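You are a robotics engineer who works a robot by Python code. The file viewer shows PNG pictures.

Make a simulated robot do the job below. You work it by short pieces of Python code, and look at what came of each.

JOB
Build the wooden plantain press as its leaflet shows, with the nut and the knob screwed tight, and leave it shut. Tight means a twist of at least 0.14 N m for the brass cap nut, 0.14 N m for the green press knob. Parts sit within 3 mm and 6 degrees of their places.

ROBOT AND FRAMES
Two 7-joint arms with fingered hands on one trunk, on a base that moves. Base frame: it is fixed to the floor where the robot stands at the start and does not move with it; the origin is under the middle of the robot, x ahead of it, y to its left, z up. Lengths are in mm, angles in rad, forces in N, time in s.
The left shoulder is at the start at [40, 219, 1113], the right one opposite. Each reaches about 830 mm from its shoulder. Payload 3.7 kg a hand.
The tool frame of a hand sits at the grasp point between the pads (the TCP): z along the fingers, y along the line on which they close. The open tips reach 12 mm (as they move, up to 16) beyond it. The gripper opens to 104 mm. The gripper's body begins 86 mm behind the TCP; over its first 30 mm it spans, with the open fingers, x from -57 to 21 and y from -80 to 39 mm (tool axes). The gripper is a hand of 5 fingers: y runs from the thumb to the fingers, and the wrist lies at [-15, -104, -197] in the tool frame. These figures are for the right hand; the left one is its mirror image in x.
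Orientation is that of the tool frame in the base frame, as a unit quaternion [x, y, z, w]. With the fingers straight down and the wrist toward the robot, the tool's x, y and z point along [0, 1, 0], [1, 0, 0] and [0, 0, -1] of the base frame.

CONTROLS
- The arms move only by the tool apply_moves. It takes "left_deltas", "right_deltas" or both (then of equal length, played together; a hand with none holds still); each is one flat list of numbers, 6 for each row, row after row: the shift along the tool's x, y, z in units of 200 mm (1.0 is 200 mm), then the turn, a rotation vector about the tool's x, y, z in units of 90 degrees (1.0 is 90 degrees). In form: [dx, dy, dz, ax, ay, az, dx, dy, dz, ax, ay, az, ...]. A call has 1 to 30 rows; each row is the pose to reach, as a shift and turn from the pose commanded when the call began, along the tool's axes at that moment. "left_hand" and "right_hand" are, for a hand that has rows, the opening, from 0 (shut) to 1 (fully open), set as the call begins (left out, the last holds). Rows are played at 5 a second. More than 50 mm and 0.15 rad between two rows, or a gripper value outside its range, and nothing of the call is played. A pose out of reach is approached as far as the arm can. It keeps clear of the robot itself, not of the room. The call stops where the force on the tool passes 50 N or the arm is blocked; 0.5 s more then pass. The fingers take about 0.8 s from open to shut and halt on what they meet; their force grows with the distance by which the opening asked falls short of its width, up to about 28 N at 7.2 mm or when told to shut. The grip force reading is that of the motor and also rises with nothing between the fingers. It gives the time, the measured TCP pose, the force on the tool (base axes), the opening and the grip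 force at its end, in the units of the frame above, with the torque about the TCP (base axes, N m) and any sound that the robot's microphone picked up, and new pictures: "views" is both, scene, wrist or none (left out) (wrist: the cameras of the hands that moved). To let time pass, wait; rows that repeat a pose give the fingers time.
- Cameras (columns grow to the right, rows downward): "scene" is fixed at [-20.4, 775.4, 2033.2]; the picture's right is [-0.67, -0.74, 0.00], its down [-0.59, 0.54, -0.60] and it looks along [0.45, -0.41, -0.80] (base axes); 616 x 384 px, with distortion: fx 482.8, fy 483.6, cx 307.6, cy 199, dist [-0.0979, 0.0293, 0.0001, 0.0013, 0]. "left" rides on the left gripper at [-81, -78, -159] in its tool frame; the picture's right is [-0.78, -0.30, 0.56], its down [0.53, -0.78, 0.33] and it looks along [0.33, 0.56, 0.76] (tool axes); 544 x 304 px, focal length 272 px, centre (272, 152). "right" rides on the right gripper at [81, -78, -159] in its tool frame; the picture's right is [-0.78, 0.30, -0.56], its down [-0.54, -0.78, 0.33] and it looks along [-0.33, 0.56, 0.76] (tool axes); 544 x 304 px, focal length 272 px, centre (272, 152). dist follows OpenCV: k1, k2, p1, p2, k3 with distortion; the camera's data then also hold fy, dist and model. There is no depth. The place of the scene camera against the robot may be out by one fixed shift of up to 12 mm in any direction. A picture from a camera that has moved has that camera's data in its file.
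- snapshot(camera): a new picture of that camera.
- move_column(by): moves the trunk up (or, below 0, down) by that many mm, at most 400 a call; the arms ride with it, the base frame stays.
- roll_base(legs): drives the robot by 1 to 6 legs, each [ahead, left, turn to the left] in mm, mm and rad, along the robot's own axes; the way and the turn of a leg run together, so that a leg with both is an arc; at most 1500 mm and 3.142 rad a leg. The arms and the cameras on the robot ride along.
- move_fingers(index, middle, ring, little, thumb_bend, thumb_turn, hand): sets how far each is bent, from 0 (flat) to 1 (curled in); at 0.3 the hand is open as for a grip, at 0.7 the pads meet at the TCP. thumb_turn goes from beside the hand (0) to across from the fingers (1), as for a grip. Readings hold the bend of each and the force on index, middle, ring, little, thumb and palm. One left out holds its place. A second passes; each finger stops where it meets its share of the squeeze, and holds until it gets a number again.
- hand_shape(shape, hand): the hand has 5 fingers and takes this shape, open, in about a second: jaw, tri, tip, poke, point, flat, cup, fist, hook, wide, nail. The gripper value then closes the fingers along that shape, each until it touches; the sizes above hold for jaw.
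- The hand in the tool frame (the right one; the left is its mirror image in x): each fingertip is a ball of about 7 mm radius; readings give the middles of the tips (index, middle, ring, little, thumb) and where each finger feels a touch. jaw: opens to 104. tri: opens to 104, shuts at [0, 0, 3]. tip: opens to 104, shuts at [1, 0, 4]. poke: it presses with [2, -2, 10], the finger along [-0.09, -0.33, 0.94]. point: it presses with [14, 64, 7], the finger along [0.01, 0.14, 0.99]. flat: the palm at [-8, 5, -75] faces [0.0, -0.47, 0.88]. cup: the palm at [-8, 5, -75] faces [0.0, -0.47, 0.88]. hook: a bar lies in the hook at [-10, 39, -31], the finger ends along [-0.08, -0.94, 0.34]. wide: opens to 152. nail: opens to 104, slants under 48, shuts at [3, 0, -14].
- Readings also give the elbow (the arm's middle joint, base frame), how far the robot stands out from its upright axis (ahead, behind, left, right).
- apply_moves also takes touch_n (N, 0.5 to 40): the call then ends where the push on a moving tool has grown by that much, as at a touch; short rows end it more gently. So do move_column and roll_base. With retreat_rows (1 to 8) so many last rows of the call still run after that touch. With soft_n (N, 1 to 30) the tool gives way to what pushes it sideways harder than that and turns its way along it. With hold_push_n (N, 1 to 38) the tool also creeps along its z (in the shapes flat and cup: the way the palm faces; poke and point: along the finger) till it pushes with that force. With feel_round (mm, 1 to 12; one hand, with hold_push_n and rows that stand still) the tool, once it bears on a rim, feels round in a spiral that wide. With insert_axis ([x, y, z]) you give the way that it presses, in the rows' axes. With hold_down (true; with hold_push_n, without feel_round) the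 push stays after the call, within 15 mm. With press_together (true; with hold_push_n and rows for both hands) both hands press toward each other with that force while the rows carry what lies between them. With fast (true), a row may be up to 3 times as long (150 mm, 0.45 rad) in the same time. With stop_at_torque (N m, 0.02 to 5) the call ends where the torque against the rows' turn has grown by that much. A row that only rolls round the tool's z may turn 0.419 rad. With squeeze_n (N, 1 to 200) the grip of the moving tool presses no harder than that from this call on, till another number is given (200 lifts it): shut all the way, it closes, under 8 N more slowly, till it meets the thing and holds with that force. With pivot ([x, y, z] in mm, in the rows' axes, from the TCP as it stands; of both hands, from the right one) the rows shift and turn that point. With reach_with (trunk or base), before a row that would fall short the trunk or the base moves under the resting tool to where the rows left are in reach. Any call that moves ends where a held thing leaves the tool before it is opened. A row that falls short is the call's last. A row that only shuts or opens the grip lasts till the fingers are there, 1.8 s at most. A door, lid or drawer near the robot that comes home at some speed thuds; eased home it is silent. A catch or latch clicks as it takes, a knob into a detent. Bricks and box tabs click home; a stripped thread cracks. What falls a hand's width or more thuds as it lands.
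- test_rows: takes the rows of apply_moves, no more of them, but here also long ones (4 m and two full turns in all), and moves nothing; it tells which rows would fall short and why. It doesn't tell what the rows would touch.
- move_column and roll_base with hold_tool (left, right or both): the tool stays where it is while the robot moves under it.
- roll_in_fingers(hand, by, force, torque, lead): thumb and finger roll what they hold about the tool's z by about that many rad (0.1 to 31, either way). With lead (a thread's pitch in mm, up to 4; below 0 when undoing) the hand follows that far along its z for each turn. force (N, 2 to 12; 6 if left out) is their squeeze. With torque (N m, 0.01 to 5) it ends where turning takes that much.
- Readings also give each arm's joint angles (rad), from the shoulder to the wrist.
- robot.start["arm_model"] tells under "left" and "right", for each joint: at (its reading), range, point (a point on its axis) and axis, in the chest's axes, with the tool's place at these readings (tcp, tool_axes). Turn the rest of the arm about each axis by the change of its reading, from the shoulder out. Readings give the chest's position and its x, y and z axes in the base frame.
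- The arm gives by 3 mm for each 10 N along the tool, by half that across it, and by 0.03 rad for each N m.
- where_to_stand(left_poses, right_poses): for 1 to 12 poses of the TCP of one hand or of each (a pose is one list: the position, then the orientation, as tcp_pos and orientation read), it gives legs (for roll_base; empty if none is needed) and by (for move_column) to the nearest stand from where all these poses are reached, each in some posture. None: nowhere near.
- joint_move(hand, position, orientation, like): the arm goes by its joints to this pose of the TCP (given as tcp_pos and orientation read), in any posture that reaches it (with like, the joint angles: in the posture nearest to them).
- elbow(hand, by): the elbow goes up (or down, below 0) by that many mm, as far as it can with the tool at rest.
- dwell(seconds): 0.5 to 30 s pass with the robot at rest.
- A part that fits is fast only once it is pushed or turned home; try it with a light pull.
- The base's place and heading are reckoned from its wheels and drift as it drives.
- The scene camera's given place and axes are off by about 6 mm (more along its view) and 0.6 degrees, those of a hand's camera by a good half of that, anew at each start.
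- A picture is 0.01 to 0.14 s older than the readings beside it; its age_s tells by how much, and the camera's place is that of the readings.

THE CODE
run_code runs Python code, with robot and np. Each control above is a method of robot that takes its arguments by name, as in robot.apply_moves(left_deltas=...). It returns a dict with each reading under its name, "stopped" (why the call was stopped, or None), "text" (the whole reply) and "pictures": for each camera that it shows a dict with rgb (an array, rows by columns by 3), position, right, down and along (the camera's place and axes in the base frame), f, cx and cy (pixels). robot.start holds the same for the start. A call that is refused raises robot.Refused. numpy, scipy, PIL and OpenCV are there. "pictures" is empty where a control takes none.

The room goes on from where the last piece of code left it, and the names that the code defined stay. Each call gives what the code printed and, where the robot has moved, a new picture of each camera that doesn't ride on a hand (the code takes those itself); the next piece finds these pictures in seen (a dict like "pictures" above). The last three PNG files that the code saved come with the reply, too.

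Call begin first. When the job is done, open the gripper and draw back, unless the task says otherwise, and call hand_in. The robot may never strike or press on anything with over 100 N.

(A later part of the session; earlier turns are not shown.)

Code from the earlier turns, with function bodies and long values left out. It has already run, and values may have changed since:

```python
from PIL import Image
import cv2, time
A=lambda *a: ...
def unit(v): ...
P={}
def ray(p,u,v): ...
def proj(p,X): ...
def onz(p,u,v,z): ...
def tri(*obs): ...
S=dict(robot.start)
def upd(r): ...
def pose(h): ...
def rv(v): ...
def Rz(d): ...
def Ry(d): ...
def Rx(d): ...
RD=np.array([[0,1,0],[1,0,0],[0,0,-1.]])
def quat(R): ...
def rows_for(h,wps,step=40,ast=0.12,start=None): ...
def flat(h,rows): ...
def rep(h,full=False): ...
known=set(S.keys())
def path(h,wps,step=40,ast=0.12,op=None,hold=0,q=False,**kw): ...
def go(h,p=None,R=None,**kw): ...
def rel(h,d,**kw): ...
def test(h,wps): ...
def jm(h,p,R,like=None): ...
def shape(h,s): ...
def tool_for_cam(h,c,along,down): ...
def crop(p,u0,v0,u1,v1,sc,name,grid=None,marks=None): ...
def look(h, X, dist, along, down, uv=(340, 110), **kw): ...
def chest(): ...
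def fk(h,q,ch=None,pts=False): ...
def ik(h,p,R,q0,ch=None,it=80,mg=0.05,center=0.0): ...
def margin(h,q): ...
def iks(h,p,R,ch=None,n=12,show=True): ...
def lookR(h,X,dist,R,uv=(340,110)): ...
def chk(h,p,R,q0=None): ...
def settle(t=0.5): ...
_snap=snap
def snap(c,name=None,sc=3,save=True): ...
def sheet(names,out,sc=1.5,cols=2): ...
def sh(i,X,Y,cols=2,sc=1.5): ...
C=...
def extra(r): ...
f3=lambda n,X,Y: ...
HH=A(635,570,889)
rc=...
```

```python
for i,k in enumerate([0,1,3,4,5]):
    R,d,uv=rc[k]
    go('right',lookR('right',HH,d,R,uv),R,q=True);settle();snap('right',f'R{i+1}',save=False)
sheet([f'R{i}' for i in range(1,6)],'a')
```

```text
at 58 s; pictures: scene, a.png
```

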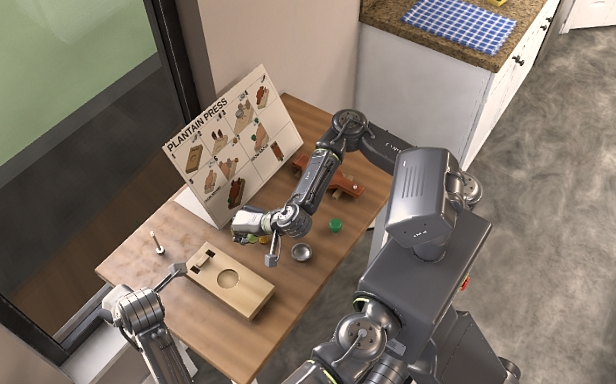

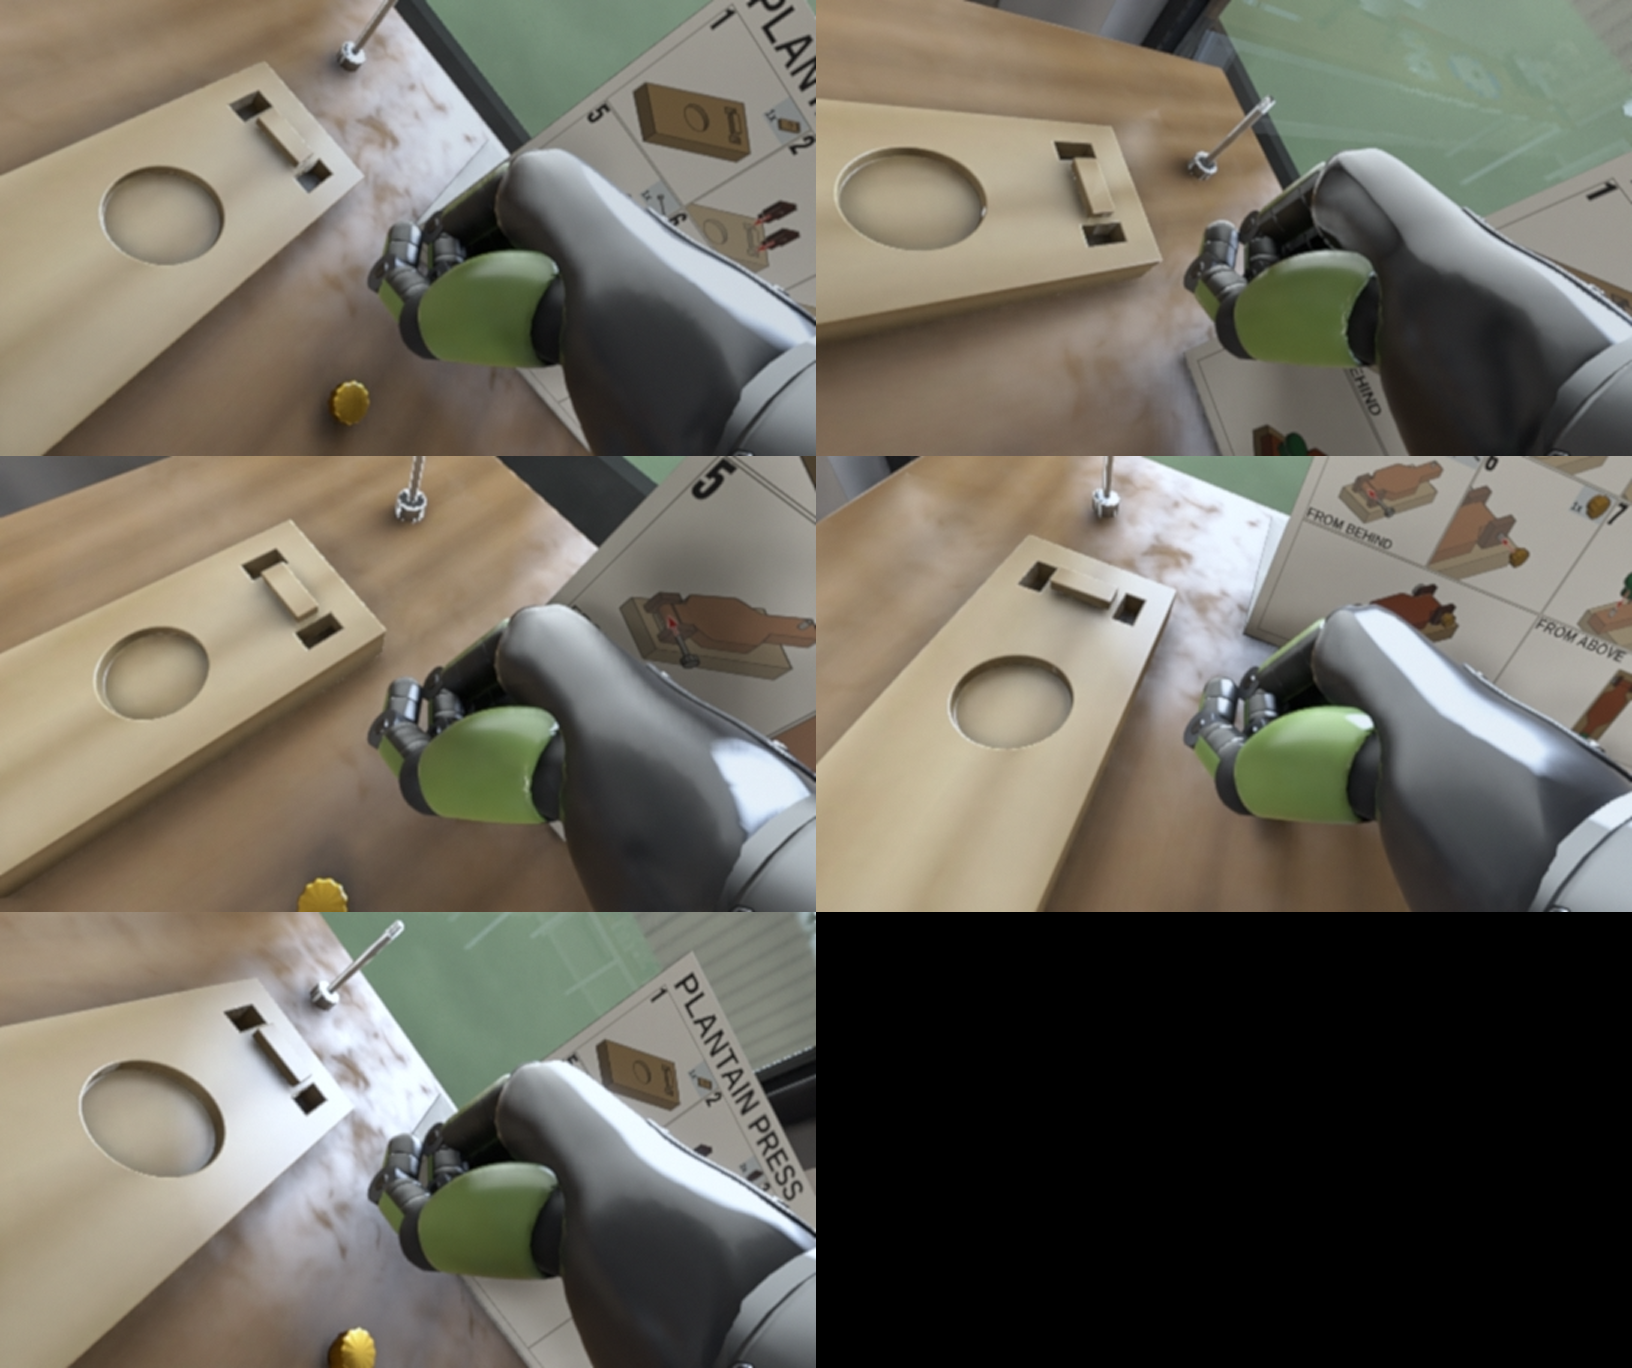

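```python
from scipy.optimize import least_squares
from scipy.ndimage import map_coordinates, gaussian_filter
CAL={'left':np.zeros(6),'right':np.zeros(6)}
def rawcam(p):
    if 'raw' not in p:
        Rc=np.stack([p['right'],p['down'],p['along']],1);u,_,vt=np.linalg.svd(Rc);p['raw']=(A(p['position']).copy(),u@vt)
    return p['raw']
def adj(c,R,d): return c+R@d[:3],R@cv2.Rodrigues(A(d[3:6])/300)[0]
def pj(c,R,X,f=272.1):
    d=(np.atleast_2d(X)-c)@R; return np.stack([272+f*d[:,0]/d[:,2],152+f*d[:,1]/d[:,2]],1)
def setcam(p,c,R):
    p['position']=c;p['right']=R[:,0];p['down']=R[:,1];p['along']=R[:,2]
def getcam(p):
    if isinstance(p,str): p=P[p]
    return A(p['position']),np.stack([p['right'],p['down'],p['along']],1)
def seg(a,b,n=8,m=0.12):
    a=A(a);b=A(b);t=np.linspace(m,1-m,n)[:,None];return np.hstack([a+(b-a)*t,np.tile(unit(b-a),(n,1))])
def circ(c,r,n=24,e1=(1,0,0),e2=(0,1,0),a0=0,a1=360):
    t=np.radians(np.linspace(a0,a1,n,endpoint=False))[:,None];e1=A(e1);e2=A(e2)
    return np.hstack([A(c)+r*(np.cos(t)*e1+np.sin(t)*e2),-np.sin(t)*e1+np.cos(t)*e2])
def poly(ps,n=6,m=0.15,close=True):
    k=len(ps);return np.vstack([seg(ps[i],ps[(i+1)%k],n,m) for i in range(k if close else k-1)])
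def xf(E,o,R): return np.hstack([E[:,:3]@R.T+o,E[:,3:]@R.T])
def edges(p,c,R,E,w=3,thr=6,mask=None):
    if 'sm' not in p: p['sm']=gaussian_filter(p['rgb'].astype(float),(0.6,0.6,0))
    uv=pj(c,R,E[:,:3]);t=pj(c,R,E[:,:3]+0.5*E[:,3:])-uv;t/=np.linalg.norm(t,axis=1)[:,None]+1e-9;n=np.stack([-t[:,1],t[:,0]],1)
    s=np.arange(-w-.5,w+.51,0.25);pr=0
    for k in (-1,0,1):
        Q=uv[:,None]+n[:,None]*s[None,:,None]+k*t[:,None]
        pr=pr+np.stack([map_coordinates(p['sm'][...,ch],[Q[...,1],Q[...,0]],order=1,mode='nearest') for ch in range(3)],-1)/3
    g=np.linalg.norm(pr[:,4:]-pr[:,:-4],axis=2);s=s[2:-2]
    i=g.argmax(1);gm=g.max(1)
    off=np.zeros(len(E))
    for j in range(len(E)):
        a=max(0,i[j]-4);b=i[j]+5;ww=np.clip(g[j,a:b]-0.6*gm[j],0,None);off[j]=(ww*s[a:b]).sum()/(ww.sum()+1e-9)
    ok=(gm>thr)&(i>0)&(i<len(s)-1)&(uv[:,0]>4)&(uv[:,0]<539)&(uv[:,1]>4)&(uv[:,1]<299)
    if mask is not None: ok&=mask(uv)
    return uv+n*off[:,None],n,ok
def base_edges(s):
    xf_,xn,W,sx,yi,yo,cx,r=s
    E=[poly([(xf_,W,0),(xf_,-W,0),(xn,-W,0),(xn,W,0)],16,0.05),circ((cx,0,0),r,32)]
    for g in (1,-1): E.append(poly([(sx,g*yi,0),(sx,g*yo,0),(-sx,g*yo,0),(-sx,g*yi,0)],4,0.25,close=False))
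    return np.vstack(E)
VL=[f'B{i}' for i in range(1,7)];VR=[f'R{i}' for i in range(1,6)]
for k,o in dict(s1=(1072,184),s2=(1101,221),s3=(1069,245),s4=(1041,207),s5=(952,276),s6=(976,313),s7=(947,333),s8=(924,294),c1=(1038,420),c2=(1202,410),c3=(1125,342),c4=(1110,490)).items():
    X=onz(*f3('B1',*o),889);print(k,Rz(12.5).T@(X-A(696.8,585.3,889)))
```

```text
s1 [-20.68 -37.9    0.  ]
s2 [-46.44 -37.44   0.  ]
s3 [-46.76 -22.14   0.  ]
s4 [-20.51 -22.51   0.  ]
s5 [-21.45  25.     0.  ]
s6 [-46.98  24.56   0.  ]
s7 [-46.5   39.73   0.  ]
s8 [-19.94  39.96   0.  ]
c1 [-108.87   25.87    0.  ]
c2 [-141.71  -23.82    0.  ]
c3 [-101.12  -16.96    0.  ]
c4 [-149.67   17.11    0.  ]
at 58 s; pictures: none, as the robot has not moved
```

```python
CR={'FL':[(0,264,62),(1,1112,126),(2,290,520),(3,1029,535),(4,257,978)],'FR':[(0,363,178),(1,1161,261),(2,386,628),(3,1176,589),(4,354,1104)]}
obs=[(f'B{i+1}',k,sh(i,X,Y)) for k,o in C.items() for i,X,Y in o]+[(f'R{i+1}',k,sh(i,X,Y)) for k,o in CR.items() for i,X,Y in o]
sb=A(33.5,-207.5,54.7,13,23.3,38.7,-92,29.7); bp=A(664,578,889,12.5)
def corner(k,s): return A(s[0] if k[0]=='F' else s[1],s[2] if k[1]=='L' else -s[2],0)
def res(x):
    o=x[:3];R=Rz(x[3]);out=[]
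    for n,k,uv in obs:
        p=P[n];d=x[4:10] if p['hand']=='left' else x[10:16]
        out.append(pj(*adj(*rawcam(p),d),o+R@corner(k,sb))[0]-uv)
    return np.r_[np.ravel(out),x[4:]*0.2]
r=least_squares(res,np.r_[bp,np.zeros(12)]);print(r.x,np.sqrt(np.mean(r.fun**2)));x0=r.x
V=VL+VR
cams={n:adj(*rawcam(P[n]),x0[4:10] if n[0]=='B' else x0[10:16]) for n in V}
# per-view refinement with shared shape
bp=x0[:4];D={n:np.zeros(6) for n in V}
for it,w in enumerate([5,3,2,2]):
    M={n:edges(P[n],*adj(*cams[n],D[n]),xf(base_edges(sb),bp[:3],Rz(bp[3])),w) for n in V}
    def res(x):
        E=xf(base_edges(x[:8]),bp[:3],Rz(bp[3]));out=[]
        for i,n in enumerate(V):
            d=x[8+6*i:14+6*i];q,nn,ok=M[n]
            out.append((((pj(*adj(*cams[n],d),E[:,:3])-q)*nn).sum(1))[ok]);out.append(d*0.15)
        return np.concatenate(out)
    r=least_squares(res,np.r_[sb,np.ravel([D[n] for n in V])],loss='cauchy',f_scale=0.5)
    sb=r.x[:8];D={n:r.x[8+6*i:14+6*i] for i,n in enumerate(V)};print(sb,np.median(np.abs(r.fun)))
for n in V: print(n,D[n])
def res(x):
    E=xf(base_edges(x[16:24]),x[:3],Rz(x[3]));out=[]
    for n in V:
        d=x[4:10] if n[0]=='B' else x[10:16];q,nn,ok=M[n]
        out.append((((pj(*adj(*rawcam(P[n]),d),E[:,:3])-q)*nn).sum(1))[ok])
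    return np.concatenate(out+[x[4:16]*0.3])
r=least_squares(res,np.r_[x0,sb],loss='cauchy',f_scale=0.7);print(r.x,np.median(np.abs(r.fun)));xj=r.x
```

```text
[663.72 576.46 888.56  12.28   1.01   2.5   -0.63   2.69   0.72   1.2    0.35   1.16   2.52  -0.67   1.23   1.36] 0.7042156629323025
[  35.35 -207.48   55.42   13.36   -6.25   38.62  -91.03   29.39] 0.0864775240906602
[  35.36 -207.47   55.41   13.31  856.07   38.61  -91.03   29.4 ] 0.09606764234166057
[  34.97 -207.72   55.38   10.88  867.51   38.6   -91.34   29.39] 0.08053556984084358
[      35.15     -207.59       55.38      971.56 13375302.86       38.59      -91.21       29.39] 0.07869778905849438
B1 [-1.02  0.49 -0.01  0.2   1.16 -1.06]
B2 [-1.31  1.14  0.09  0.34  1.52 -1.15]
B3 [-0.34  1.21  1.43  1.44  0.71 -1.68]
B4 [ 0.11 -0.09  0.71 -0.27 -0.11 -0.86]
B5 [-0.15 -2.21  0.21 -0.92  0.05  0.11]
B6 [-0.22  0.26  0.13 -1.21  0.51 -0.1 ]
R1 [-2.96 -2.7  -1.84 -2.26  2.75 -0.49]
R2 [-1.33 -2.06 -2.24 -2.53  2.1  -0.29]
R3 [ 0.2  -2.69 -0.53 -1.56  1.19 -0.11]
R4 [-1.88 -2.37 -1.55 -1.49  3.42 -0.69]
R5 [-1.79 -2.98  0.42 -2.72  2.95 -1.87]
[     647.77      573.56      888.85       12.32       -2.02        3.25       -3.97        2.12        2.56        0.15        2.06       -1.31       -2.36
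       -2.99        1.15        0.77       51.55     -193.56       56.25     1010.39 13375302.86       39.23      -76.27       29.83] 0.3964898489351345
at 58 s; pictures: none, as the robot has not moved
```

```python
sb=A(35.3,-207.5,55.4,13.3,23.3,38.6,-91,29.4);bp=x0[:4];D={n:np.zeros(6) for n in V}
def fixs(s): s=s.copy();s[4]=23.3;return s
for it,w in enumerate([5,3,2,2]):
    M={n:edges(P[n],*adj(*cams[n],D[n]),xf(base_edges(sb),bp[:3],Rz(bp[3])),w) for n in V}
    def res(x):
        E=xf(base_edges(fixs(x[:8])),bp[:3],Rz(bp[3]));out=[]
        for i,n in enumerate(V):
            d=x[8+6*i:14+6*i];q,nn,ok=M[n]
            out.append((((pj(*adj(*cams[n],d),E[:,:3])-q)*nn).sum(1))[ok]);out.append(d*0.03)
        return np.concatenate(out+[[(x[0]-x[1]-242)*10,x[4]-23.3]])
    r=least_squares(res,np.r_[sb,np.ravel([D[n] for n in V])],loss='cauchy',f_scale=0.5)
    sb=r.x[:8];D={n:r.x[8+6*i:14+6*i] for i,n in enumerate(V)};print(sb,np.median(np.abs(r.fun)))
def res(x):
    E=xf(base_edges(sb*x[16]),x[:3],Rz(x[3]));out=[]
    for n in V:
        d=x[4:10] if n[0]=='B' else x[10:16];q,nn,ok=M[n]
        out.append((((pj(*adj(*rawcam(P[n]),d),E[:,:3])-q)*nn).sum(1))[ok]*0.2)
    return np.concatenate(out+[x[4:16]*0.2])
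r=least_squares(res,np.r_[x0,1.0]);print(r.x,r.x[-1].round(4),np.median(np.abs(r.fun))*5);xj=r.x
# base pose seen from each view with calibrated mounts
for n in V:
    d=xj[4:10] if n[0]=='B' else xj[10:16];q,nn,ok=M[n];cam=adj(*rawcam(P[n]),d)
    f=lambda x:(((pj(*cam,xf(base_edges(sb*xj[16]),x[:3],rv(np.radians(x[3:]))@Rz(xj[3]))[:,:3])-q)*nn).sum(1))[ok]
    rr=least_squares(f,np.r_[xj[:3],0,0,0],loss='cauchy',f_scale=0.5);print(n,rr.x-np.r_[xj[:3],0,0,0])
def overlay(n,E,sc=3,box=None,cam=None,col=(0,255,255)):
    p=P[n];u0,v0,u1,v1=box or (0,0,544,304)
    im=np.ascontiguousarray(cv2.resize(p['rgb'][v0:v1,u0:u1],None,fx=sc,fy=sc,interpolation=cv2.INTER_CUBIC))
    for u,v in pj(*(cam or getcam(p)),np.atleast_2d(E)[:,:3]):
        if abs(u)<2000 and abs(v)<2000: cv2.circle(im,(int((u-u0+.5)*sc),int((v-v0+.5)*sc)),1,col,-1)
    return im
def sv(im,n='a'): Image.fromarray(im).save(n+'.png')
sv(overlay('B2',xf(base_edges(sb),bp[:3],Rz(bp[3])),6,(290,10,450,200),adj(*cams['B2'],D['B2'])))
```

```text
[  35.25 -206.75   55.19   13.32   23.3    38.47  -90.75   29.28] 0.08279657580863964
[  35.26 -206.74   55.19   13.32   23.3    38.47  -90.73   29.29] 0.07783834936761583
[  35.26 -206.74   55.19   13.32   23.3    38.47  -90.74   29.3 ] 0.07856454673972944
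[  35.26 -206.74   55.19   13.32   23.3    38.47  -90.74   29.3 ] 0.07851839309448339
[662.82 576.85 889.08  12.5   -0.23   2.62  -2.47   1.76   1.53   0.23   1.41   0.53   0.55  -0.78   0.58   1.3    1.01] 1.0086 0.4343799411557267
B1 [ 0.51  0.14 -1.01  0.14  0.15 -0.08]
B2 [ 0.96 -0.27 -0.58 -0.06  0.21 -0.12]
B3 [-0.5  -0.51  0.54  0.3   0.37  0.03]
B4 [-0.19  0.12  0.35 -0.26  0.12 -0.17]
B5 [-1.02  0.47 -0.28 -0.22  0.02 -0.04]
B6 [ 0.56 -0.89  0.03 -0.28 -0.04 -0.11]
R1 [ 1.14 -0.24 -0.25  0.64  0.42  0.19]
R2 [ 0.69  0.86 -0.97  0.38  0.44  0.3 ]
R3 [-0.71 -0.39 -0.34  0.42  0.27  0.  ]
R4 [-0.04  0.64 -0.46  0.67  0.19  0.22]
R5 [-1.38  0.45  0.76  0.64  0.33  0.28]
at 58 s; pictures: a.png
```

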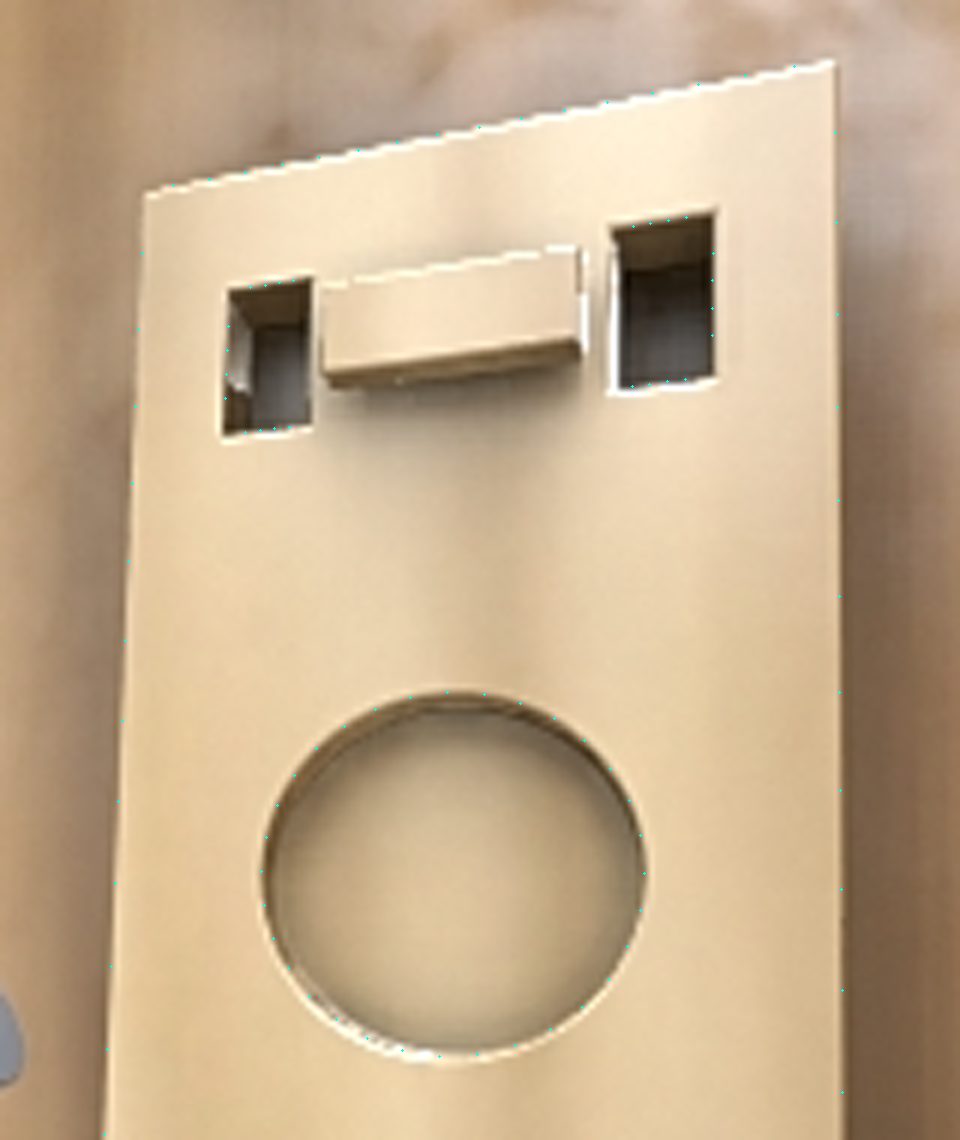

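```python
sb0=sb.copy()
for sc_ in (240/242,1.0,1.0086):
    def res(x):
        E=xf(base_edges(sb0*sc_),x[:3],Rz(x[3]));out=[]
        for n in V:
            d=x[4:10] if n[0]=='B' else x[10:16];q,nn,ok=M[n]
            out.append((((pj(*adj(*rawcam(P[n]),d),E[:,:3])-q)*nn).sum(1))[ok]*0.2)
        return np.concatenate(out+[x[4:16]*0.2])
    r=least_squares(res,x0);print(sc_,r.x,r.cost)
    if sc_==1.0: xj=r.x
MB=dict(M)
CAL['left']=xj[4:10];CAL['right']=xj[10:16];BO=xj[:3].copy();BY=xj[3]
def recal():
    for p in P.values():
        if 'hand' in p: setcam(p,*adj(*rawcam(p),CAL[p['hand']]))
recal()
def snap(c,name=None,sc=3,save=True):
    p=_snap(c,name,sc,save)
    if c!='scene':
        p['tool']=pose(c); p['hand']=c; setcam(p,*adj(*rawcam(p),CAL[c]))
    return p
print(onz(*f3('L4',1124,201),875),onz(*f3('L4',1578,238),875))
c1=A(765,-45,872);c2=A(572,-100,872)
vc=[(c1,Rz(0)@RD,240,(180,120)),(c1,Rz(-40)@Ry(10)@RD,240,(180,120)),(c2,Rz(-40)@Ry(10)@RD,240,(180,120)),(c2,Rz(10)@Ry(10)@RD,240,(180,120))]
for X,R,d,uv in vc: chk('right',lookR('right',X,d,R,uv),R)
```

```text
0.9917355371900827 [661.92 576.27 889.58  12.53   1.62   2.28   1.49   2.     1.41   0.03   0.53   0.17   4.01  -0.84   0.04   1.15] 12.040321217097341
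1.0 [662.36 576.55 889.34  12.52   0.71   2.45  -0.45   1.88   1.47   0.13   0.96   0.35   2.31  -0.81   0.31   1.22] 10.753410064739446
1.0086 [662.82 576.85 889.08  12.5   -0.23   2.62  -2.48   1.76   1.53   0.23   1.41   0.53   0.54  -0.78   0.58   1.3 ] 10.309487153933889
[763.06 -39.7  875.  ] [576.74 -95.29 875.  ]
  chk [ 720. -125.  919.] e 0.000 q [ 1.13  1.61 -1.17  1.8   1.28 -0.95  0.51] m 0.71 elb [ 339. -238. 1129.] wr [ 615. -140. 1116.]
  chk [685. -83. 926.] e 0.000 q [ 1.26  1.44 -1.18  1.93  1.1  -1.57  1.37] m 0.44 elb [ 387. -222. 1113.] wr [ 623.  -50. 1139.]
  chk [ 492. -138.  926.] e 0.000 q [ 1.08  2.21 -1.24  2.46  1.23 -1.16  1.35] m 0.05 elb [ 171. -221. 1212.] wr [ 430. -105. 1139.]
  chk [ 550. -185.  926.] e 0.000 q [ 1.27  2.08 -1.36  2.02  1.69 -0.99 -0.02] m 0.48 elb [ 194. -237. 1169.] wr [ 485. -212. 1139.]
at 58 s; pictures: none, as the robot has not moved
```

```python
path('right',[([600,400,1060],Rz(30)@RD),([620,50,1060],Rz(10)@RD)],q=True)
for i,(X,R,d,uv) in enumerate(vc):
    if i==2: R=Rz(-15)@Ry(15)@RD; X=X+A(30,0,0);uv=(190,90)
    go('right',lookR('right',X,d+10,R,uv),R);settle();snap('right',f'C{i+1}',save=False)
sheet([f'C{i}' for i in range(1,5)],'a')
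```

```text
right t=63 p=[ 716.4 -127.6  928.6] F=[-0.3 -1.2  0.5] M=[0.05 0.01 0.01] op=0.0 ff=0.1 [0.0, 0.0, 0.1, 0.1, 0.1, 0.1] stop=None
right t=66 p=[682.2 -78.4 936.2] F=[ 0.4 -0.1  0.1] M=[0.01 0.02 0.03] op=0.0 ff=0.1 [0.0, 0.1, 0.0, 0.1, 0.0, 0.0] stop=None
right t=68 p=[ 520.6 -170.5  931.4] F=[ 0.  -1.2  0.3] M=[0.01 0.02 0.01] op=0.0 ff=0.1 [0.0, 0.0, 0.0, 0.0, 0.1, 0.0] stop=None
right t=70 p=[ 544.6 -185.3  935.4] F=[-0.4 -0.8  0.2] M=[ 0.04 -0.02 -0.02] op=0.0 ff=0.1 [0.0, 0.0, 0.0, 0.0, 0.0, 0.0] stop=None
at 70 s; pictures: scene, a.png
```

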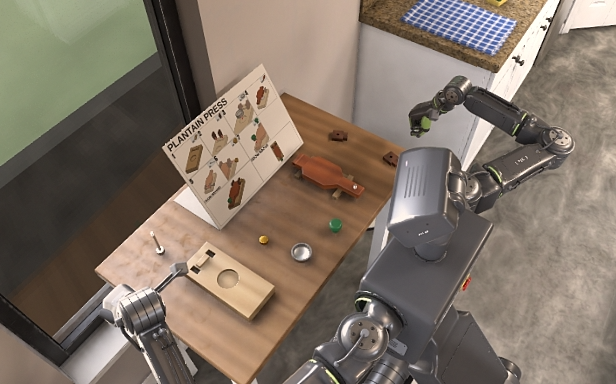

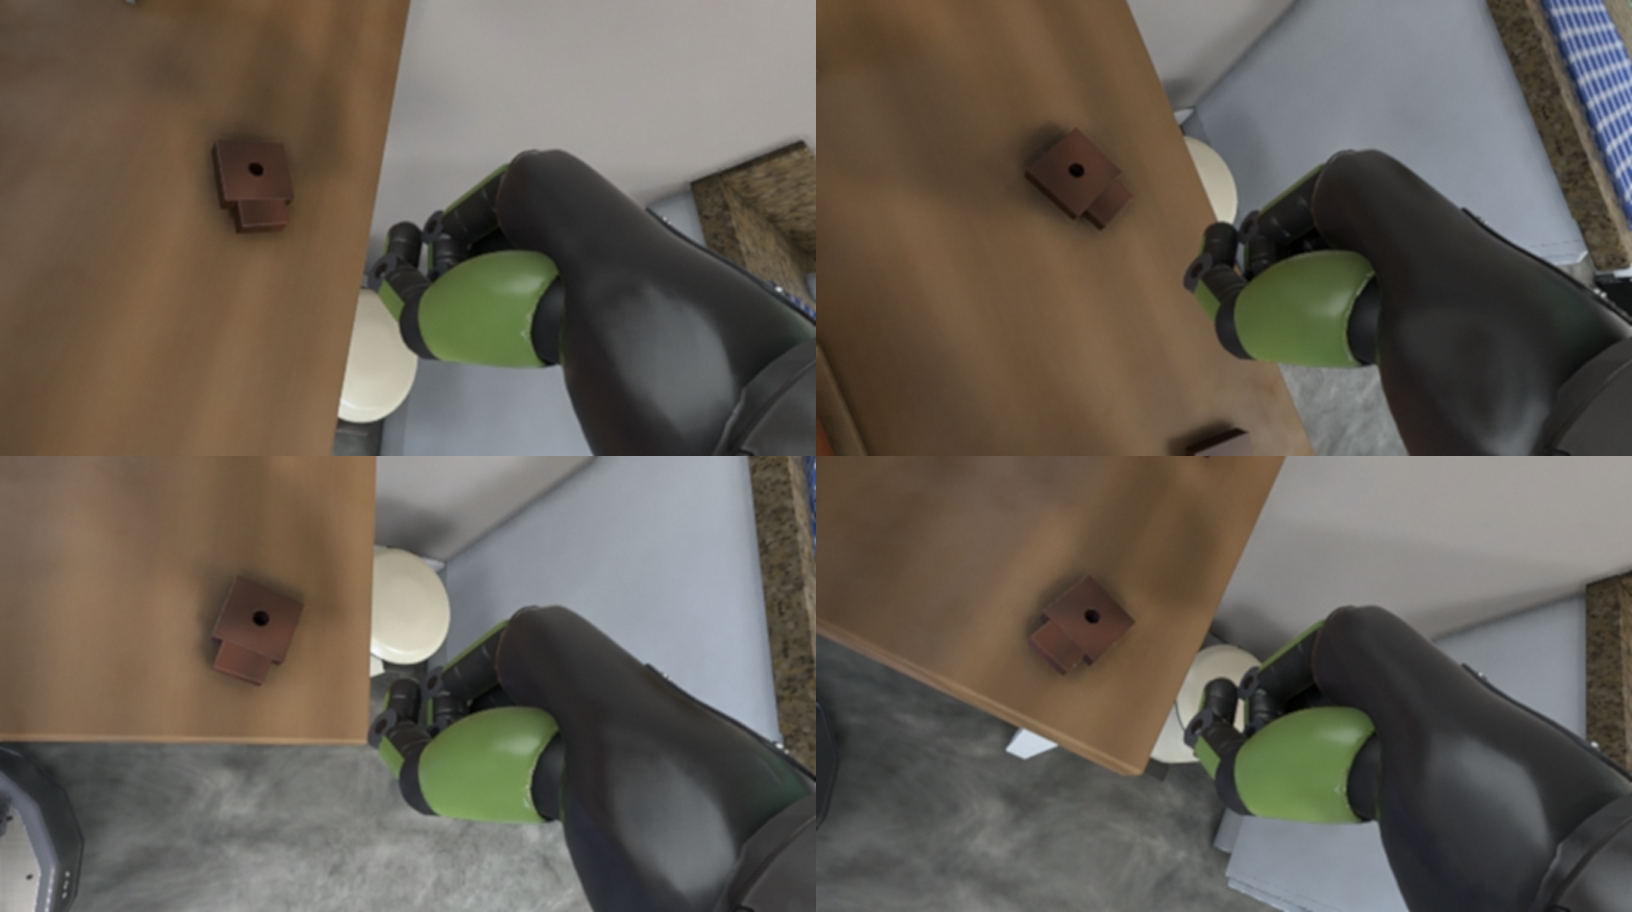

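```python
def crops(items,out='a',sc=8,cols=2,grid=10,gain=1.0):
    ims=[]
    for it in items:
        n,uc,vc_,hw,hh=it[:5];p=P[n];u0=int(np.clip(uc-hw,0,p['rgb'].shape[1]-2*hw));v0=int(np.clip(vc_-hh,0,p['rgb'].shape[0]-2*hh));u1=u0+2*hw;v1=v0+2*hh
        im=cv2.resize(p['rgb'][v0:v1,u0:u1],None,fx=sc,fy=sc,interpolation=cv2.INTER_CUBIC)
        if gain!=1: im=(255*(im/255.)**(1/gain)).astype(np.uint8)
        im=np.ascontiguousarray(im)
        if grid:
            for u in range((u0//grid+1)*grid,u1,grid):
                x=int((u-u0+.5)*sc);cv2.line(im,(x,0),(x,8),(255,255,0),1);cv2.putText(im,str(u),(x-12,20),0,0.4,(255,255,0),1)
            for v in range((v0//grid+1)*grid,v1,grid):
                y=int((v-v0+.5)*sc);cv2.line(im,(0,y),(8,y),(255,255,0),1);cv2.putText(im,str(v),(10,y+4),0,0.4,(255,255,0),1)
        if len(it)>5 and it[5] is not None:
            cam=it[6] if len(it)>6 else getcam(p)
            for u,v in pj(*cam,np.atleast_2d(it[5])[:,:3]):
                if abs(u)<2000 and abs(v)<2000: cv2.circle(im,(int((u-u0+.5)*sc),int((v-v0+.5)*sc)),2,(0,255,255),-1)
        ims.append(im);CROP.append((n,u0,v0,sc,im.shape[1],im.shape[0],cols))
    del CROP[:-len(items)]
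    while len(ims)%cols: ims.append(ims[0]*0)
    Image.fromarray(np.vstack([np.hstack(ims[i:i+cols]) for i in range(0,len(ims),cols)])).save(out+'.png')
CROP=[]
def cp(X,Y):
    n,u0,v0,sc,w,h,cols=CROP[0];i=int(Y//h)*cols+int(X//w);n,u0,v0,sc,w,h,cols=CROP[i]
    return n,u0+(X%w+.5)/sc-.5,v0+(Y%h+.5)/sc-.5
crops([('C1',170,122,48,40),('C2',175,120,48,40),('C3',172,116,48,40),('C4',178,112,48,40)],gain=1.6)
```

```text
at 70 s; pictures: a.png
```

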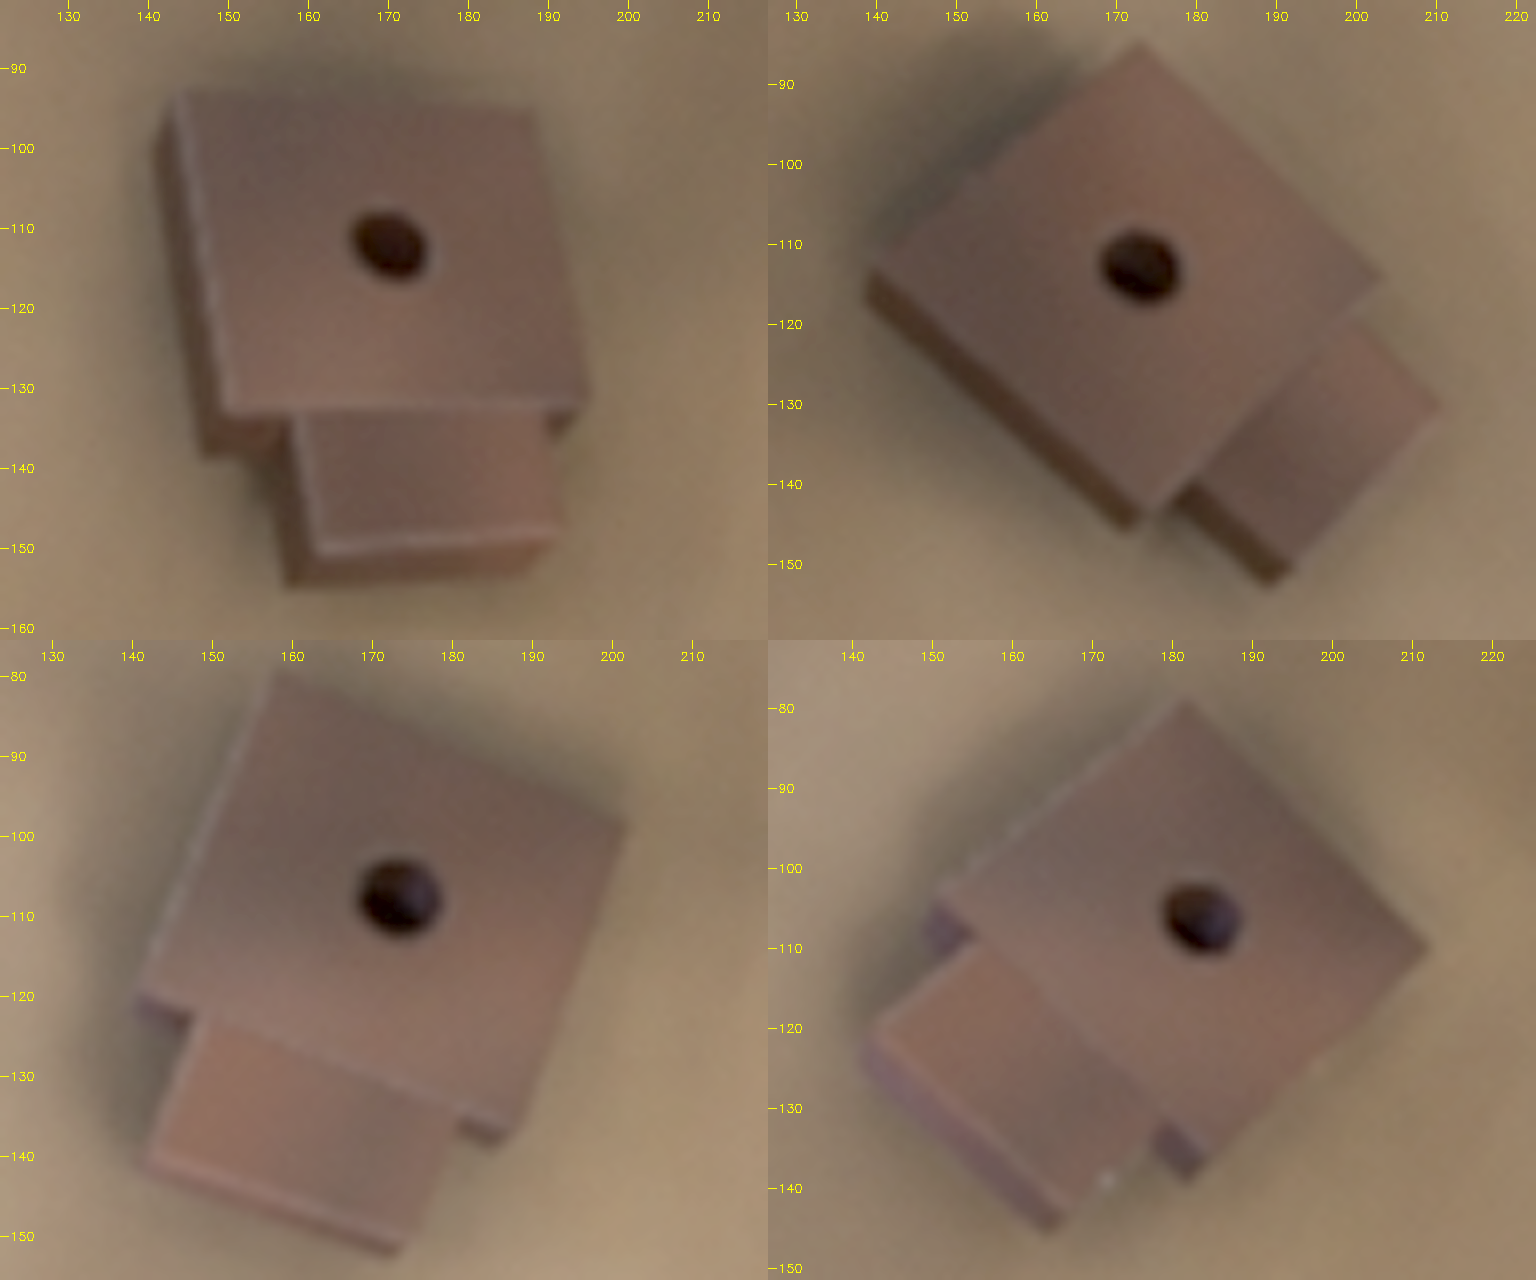

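```python
K1=dict(h=((390,246),(1141,268)),tl=((176,89),(866,262)),tr=((536,110),(1140,38)),sl=((224,416),(1150,517)),sr=((591,402),(1384,278)),nl=((316,556),(1294,569)),nr=((563,531),(1444,406)),bsl=((202,461),(1128,536)),bnl=((286,590),(1270,589)))
K2=dict(h=((400,897),(1202,919)),tl=((275,665),(1185,695)),tr=((628,827),(1432,947)),sl=((138,992),(935,895)),sr=((516,1132),(1207,1163)),nl=((146,1158),(870,1033)),nr=((408,1243),(1068,1218)))
T={}
for nm,K in (('c1',K1),('c2',K2)):
    T[nm]={}
    for k,(a,b) in K.items():
        X,e=tri(cp(*a),cp(*b));T[nm][k]=X;print(nm,k,X,e)
    t=T[nm];ey=unit((t['tl']+t['sl']-t['tr']-t['sr'])*A(1,1,0));ex=np.cross(ey,[0,0,1])
    print('yaw',np.degrees(np.arctan2(ex[1],ex[0])))
    for k,X in t.items(): print('  ',k,A((X-t['h'])@ex,(X-t['h'])@ey,(X-t['h'])[2]))
```

```text
c1 h [769.06 -40.81 872.52] [0.8 0.8]
c1 tl [771.76 -14.84 870.93] [0.47 0.47]
c1 tr [795.16 -45.02 872.06] [0.83 0.83]
c1 sl [742.16 -37.42 872.27] [0.74 0.74]
c1 sr [766.66 -67.02 871.92] [0.98 0.98]
c1 nl [735.26 -51.94 869.88] [0.75 0.75]
c1 nr [751.51 -71.46 871.33] [0.9 0.9]
c1 bsl [742.88 -37.65 859.2 ] [0.81 0.81]
c1 bnl [734.91 -51.61 859.87] [0.9 0.9]
yaw 38.70004831589772
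   h [0. 0. 0.]
   tl [18.34 18.58 -1.59]
   tr [ 17.73 -19.61  -0.46]
   sl [-18.88  19.46  -0.25]
   sr [-18.27 -18.95  -0.6 ]
   nl [-33.34  12.44  -2.64]
   nr [-32.86 -12.95  -1.19]
   bsl [-18.46  18.84 -13.31]
   bnl [-33.41  12.92 -12.64]
c2 h [579.64 -97.74 878.77] [0.58 0.58]
c2 tl [598.02 -80.14 878.37] [0.67 0.67]
c2 tr [ 594.82 -116.81  880.41] [0.52 0.52]
c2 sl [562.17 -78.39 878.78] [0.46 0.46]
c2 sr [ 560.9  -115.35  875.37] [0.73 0.73]
c2 nl [547.3  -83.7  878.23] [0.39 0.39]
c2 nr [ 547.38 -108.91  872.7 ] [0.43 0.43]
yaw -3.466549098957874
   h [0. 0. 0.]
   tl [17.28 18.68 -0.4 ]
   tr [ 16.31 -18.11   1.64]
   sl [-18.62  18.26   0.  ]
   sr [-17.64 -18.71  -3.4 ]
   nl [-33.13  12.07  -0.54]
   nr [-31.53 -13.1   -6.07]
at 70 s; pictures: none, as the robot has not moved
```

```python
go('right',[660,-60,1000],Rz(-10)@RD)
def grip(h,op,n=3,**kw):
    r=upd(robot.apply_moves(**{h+'_deltas':[0.]*6*n,h+'_hand':float(op)},**kw));extra(r);return r
ims=[]
for s in ['tri','nail','tip']:
    shape('right',s)
    for op in [0.55,0.37,0.2,0.08]:
        grip('right',op);print(s,op,S['right_opening'],S['right_fingertips'],S['right_bend'])
        if op==0.37: ims.append(snap('right',save=False)['rgb'])
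sheet(ims,'a')
```

```text
right t=72 p=[660.8 -58.9 999.2] F=[-0.3 -0.6  0. ] M=[0.   0.01 0.  ] op=0.0 ff=0.0 [0.0, 0.0, 0.1, 0.0, 0.0, 0.0] stop=None
   >> left_mean force: [0.28, 0.17, -0.22]
   >> right_mean force: [-0.03, -0.01, 0.08]
tri 0.55 55.7 [[8.9, 35.1, 3.8], [-9.0, 35.0, 3.9], [-24.7, -7.0, -54.7], [-36.8, -7.8, -60.8], [0.1, -35.7, 2.9]] [0.48, 0.48, 0.95, 0.96, 0.49, 1.0]
   >> left_mean force: [0.03, 0.19, 0.02]
   >> right_mean force: [-0.05, 0.12, -0.14]
tri 0.37 38.3 [[9.2, 26.3, 4.2], [-9.5, 26.1, 3.9], [-24.7, -7.0, -54.7], [-36.2, -8.7, -62.5], [-0.1, -26.7, 2.7]] [0.55, 0.56, 0.95, 0.96, 0.55, 1.0]
   >> left_mean force: [0.07, -0.21, -0.07]
   >> right_mean force: [0.11, 0.23, 0.2]
tri 0.2 18.8 [[8.6, 17.0, 4.1], [-8.9, 17.7, 3.0], [-24.9, -7.4, -56.2], [-36.2, -8.7, -62.5], [-0.6, -17.9, 2.2]] [0.62, 0.62, 0.95, 0.96, 0.63, 1.0]
   >> left_mean force: [-0.02, -0.13, -0.04]
   >> right_mean force: [-0.12, -0.08, -0.22]
tri 0.08 7.6 [[8.3, 10.7, 4.0], [-9.3, 11.5, 3.9], [-24.9, -7.4, -56.2], [-36.2, -8.7, -62.5], [0.9, -12.6, 2.3]] [0.66, 0.66, 0.95, 0.96, 0.67, 1.0]
   >> left_mean force: [-0.01, 0.15, -0.07]
   >> right_mean force: [-0.13, -0.27, 0.0]
nail 0.55 57.4 [[-0.1, 36.4, -7.4], [-9.3, -3.3, -46.4], [-25.1, -8.8, -54.9], [-36.2, -8.7, -62.5], [0.1, -35.7, -8.0]] [0.52, 0.93, 0.95, 0.96, 0.38, 1.0]
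   >> left_mean force: [0.02, 0.07, 0.24]
   >> right_mean force: [-0.03, 0.33, 0.0]
nail 0.37 37.8 [[0.8, 26.1, -13.9], [-9.3, -3.3, -46.4], [-24.6, -6.3, -55.1], [-36.2, -8.7, -62.5], [1.0, -27.0, -15.4]] [0.66, 0.93, 0.95, 0.96, 0.45, 1.0]
   >> left_mean force: [0.06, 0.17, 0.12]
   >> right_mean force: [-0.09, 0.03, 0.07]
nail 0.2 21.4 [[3.0, 17.2, -13.8], [-9.3, -3.3, -46.4], [-24.6, -6.3, -55.1], [-37.1, -7.7, -61.5], [1.4, -17.3, -14.6]] [0.72, 0.93, 0.95, 0.96, 0.5, 1.0]
   >> left_mean force: [-0.13, 0.11, -0.12]
   >> right_mean force: [0.14, 0.3, -0.31]
nail 0.08 8.3 [[3.3, 11.3, -12.8], [-9.3, -3.3, -46.4], [-25.2, -7.1, -55.9], [-35.9, -7.7, -61.6], [3.3, -11.8, -15.3]] [0.74, 0.93, 0.95, 0.96, 0.5, 1.0]
   >> left_mean force: [0.1, -0.07, 0.1]
   >> right_mean force: [-0.19, -0.13, -0.01]
tip 0.55 54.9 [[-0.5, 35.8, 3.5], [-9.3, -3.3, -46.4], [-25.2, -7.1, -55.9], [-35.9, -7.7, -61.6], [-0.1, -36.5, 3.5]] [0.48, 0.93, 0.95, 0.96, 0.5, 1.0]
   >> left_mean force: [-0.01, -0.11, 0.08]
   >> right_mean force: [-0.02, 0.11, -0.11]
tip 0.37 36.7 [[-0.3, 26.6, 3.7], [-9.3, -3.3, -46.4], [-24.8, -6.9, -55.4], [-35.9, -7.7, -61.6], [-0.2, -26.5, 3.7]] [0.55, 0.93, 0.95, 0.96, 0.56, 1.0]
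   >> left_mean force: [0.08, 0.06, 0.34]
   >> right_mean force: [-0.02, 0.05, -0.01]
tip 0.2 19.8 [[-0.3, 18.1, 4.2], [-9.3, -3.3, -46.4], [-24.8, -6.9, -55.4], [-35.9, -7.7, -61.6], [0.6, -18.6, 2.7]] [0.61, 0.93, 0.95, 0.96, 0.62, 1.0]
   >> left_mean force: [0.11, -0.08, 0.12]
   >> right_mean force: [0.09, 0.0, 0.1]
tip 0.08 5.3 [[0.8, 9.7, 3.4], [-9.0, -4.5, -47.7], [-24.9, -7.0, -55.8], [-35.9, -7.7, -61.6], [-0.4, -10.4, 3.6]] [0.67, 0.93, 0.95, 0.97, 0.68, 1.0]
at 92 s; pictures: scene, a.png
```

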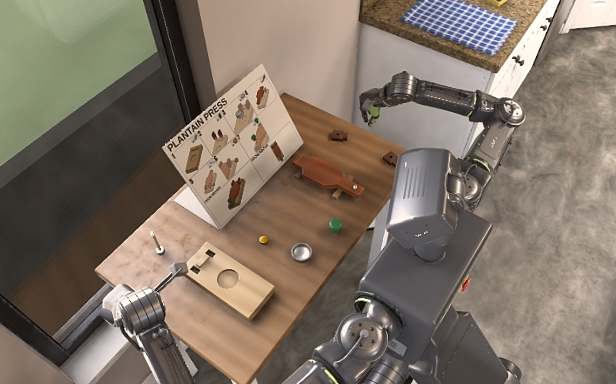

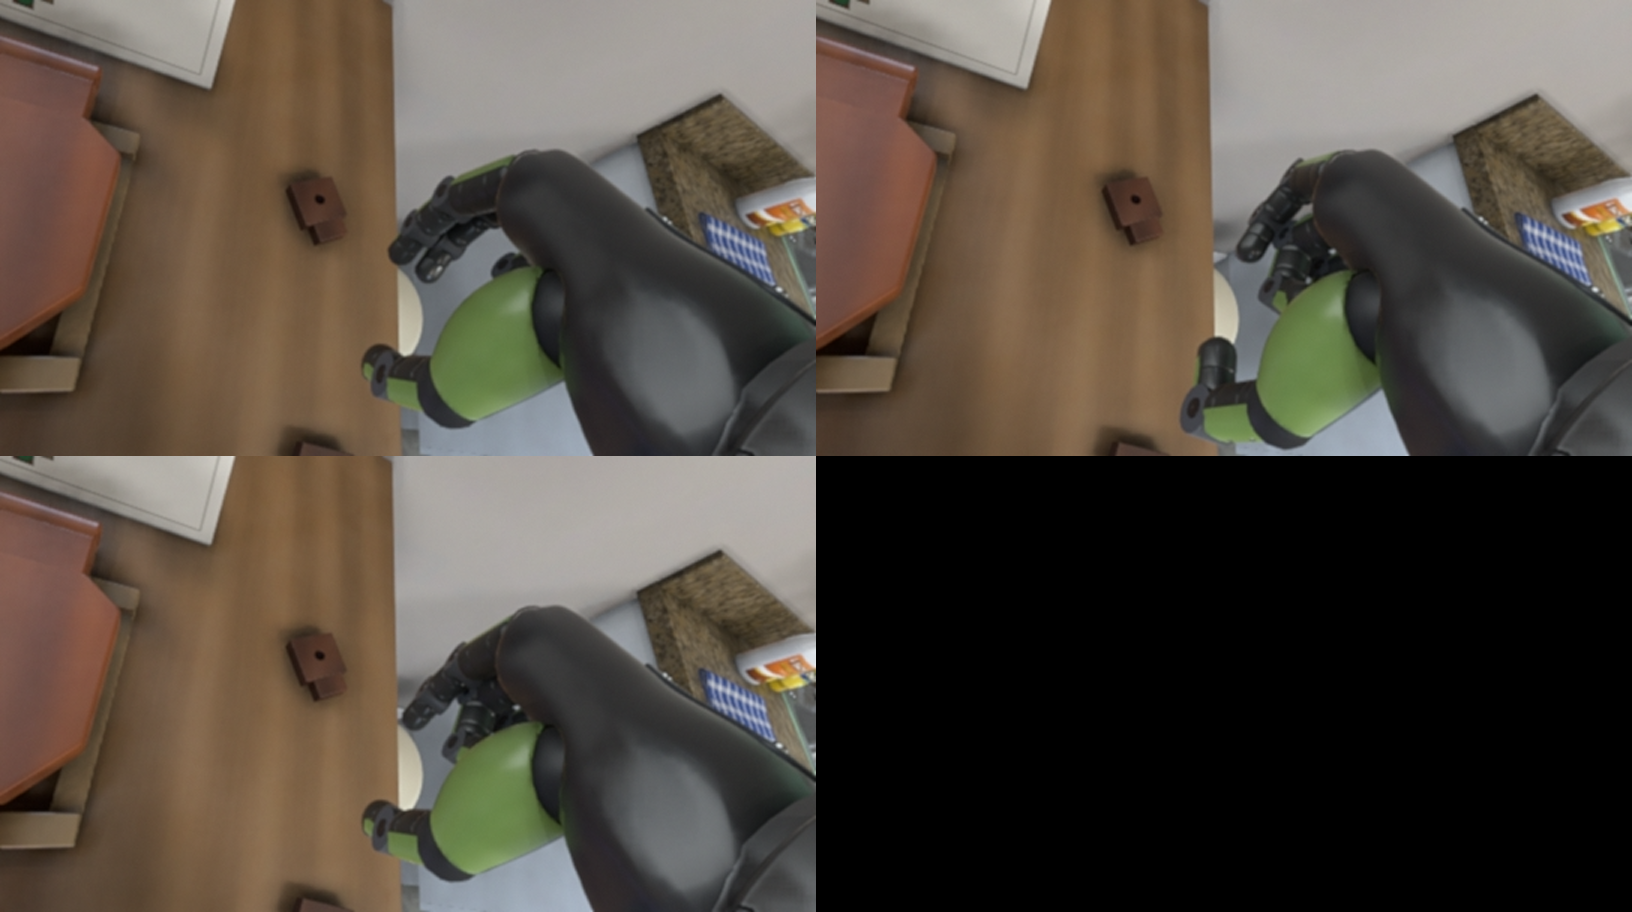

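```python
known|={'left_mean force','right_mean force'}
grip('right',0.5)
go('right',[670,-50,895],Rz(0)@RD)
def tips(h):
    p,R=pose(h);return A(S[h+'_fingertips'])@R.T+p
r=go('right',[670,-50,860],Rz(0)@RD,step=2.0,touch_n=2.0)
print(tips('right')[[0,4]]); settle(); rep('right');print(S['right_mean force'])
rel('right',[0,0,40])
```

```text
right t=95 p=[670.1 -51.9 896.1] F=[-0.4 -0.5  0.2] M=[-0.03 -0.01  0.  ] op=50.0 ff=0.1 [0.1, 0.0, 0.0, 0.0, 0.0, 0.0] stop=None
   >> stopped in row 15 (right hand): the force on the tool changed by as much as was asked; the commanded pose now lies on the row's line, as far along as the tool got
right t=98 p=[670.9 -48.9 871.7] F=[ 1.2 -0.7  1.3] M=[ 0.02 -0.05  0.  ] op=50.3 ff=0.1 [0.2, 0.0, 0.0, 0.1, 0.1, 0.0] stop=stopped in row 15 (right hand): the force on the tool changed by as much as was asked; the commanded pose now lies on the row's line, as far along as the tool got
[[703.2  -49.26 867.4 ]
 [636.7  -48.36 868.4 ]]
right t=99 p=[670.9 -49.  871.8] F=[0. 0. 0.] M=[ 0.    0.   -0.04] op=50.3 ff=0.0 [0.2, 0.1, 0.0, 0.0, 0.1, 0.0] stop=None
[-0.14, 0.24, 0.31]
right t=99 p=[668.8 -49.6 911.5] F=[-0.1 -0.1 -0.1] M=[0.02 0.02 0.04] op=50.3 ff=0.1 [0.0, 0.0, 0.0, 0.0, 0.0, 0.0] stop=None
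at 99 s; pictures: scene
```

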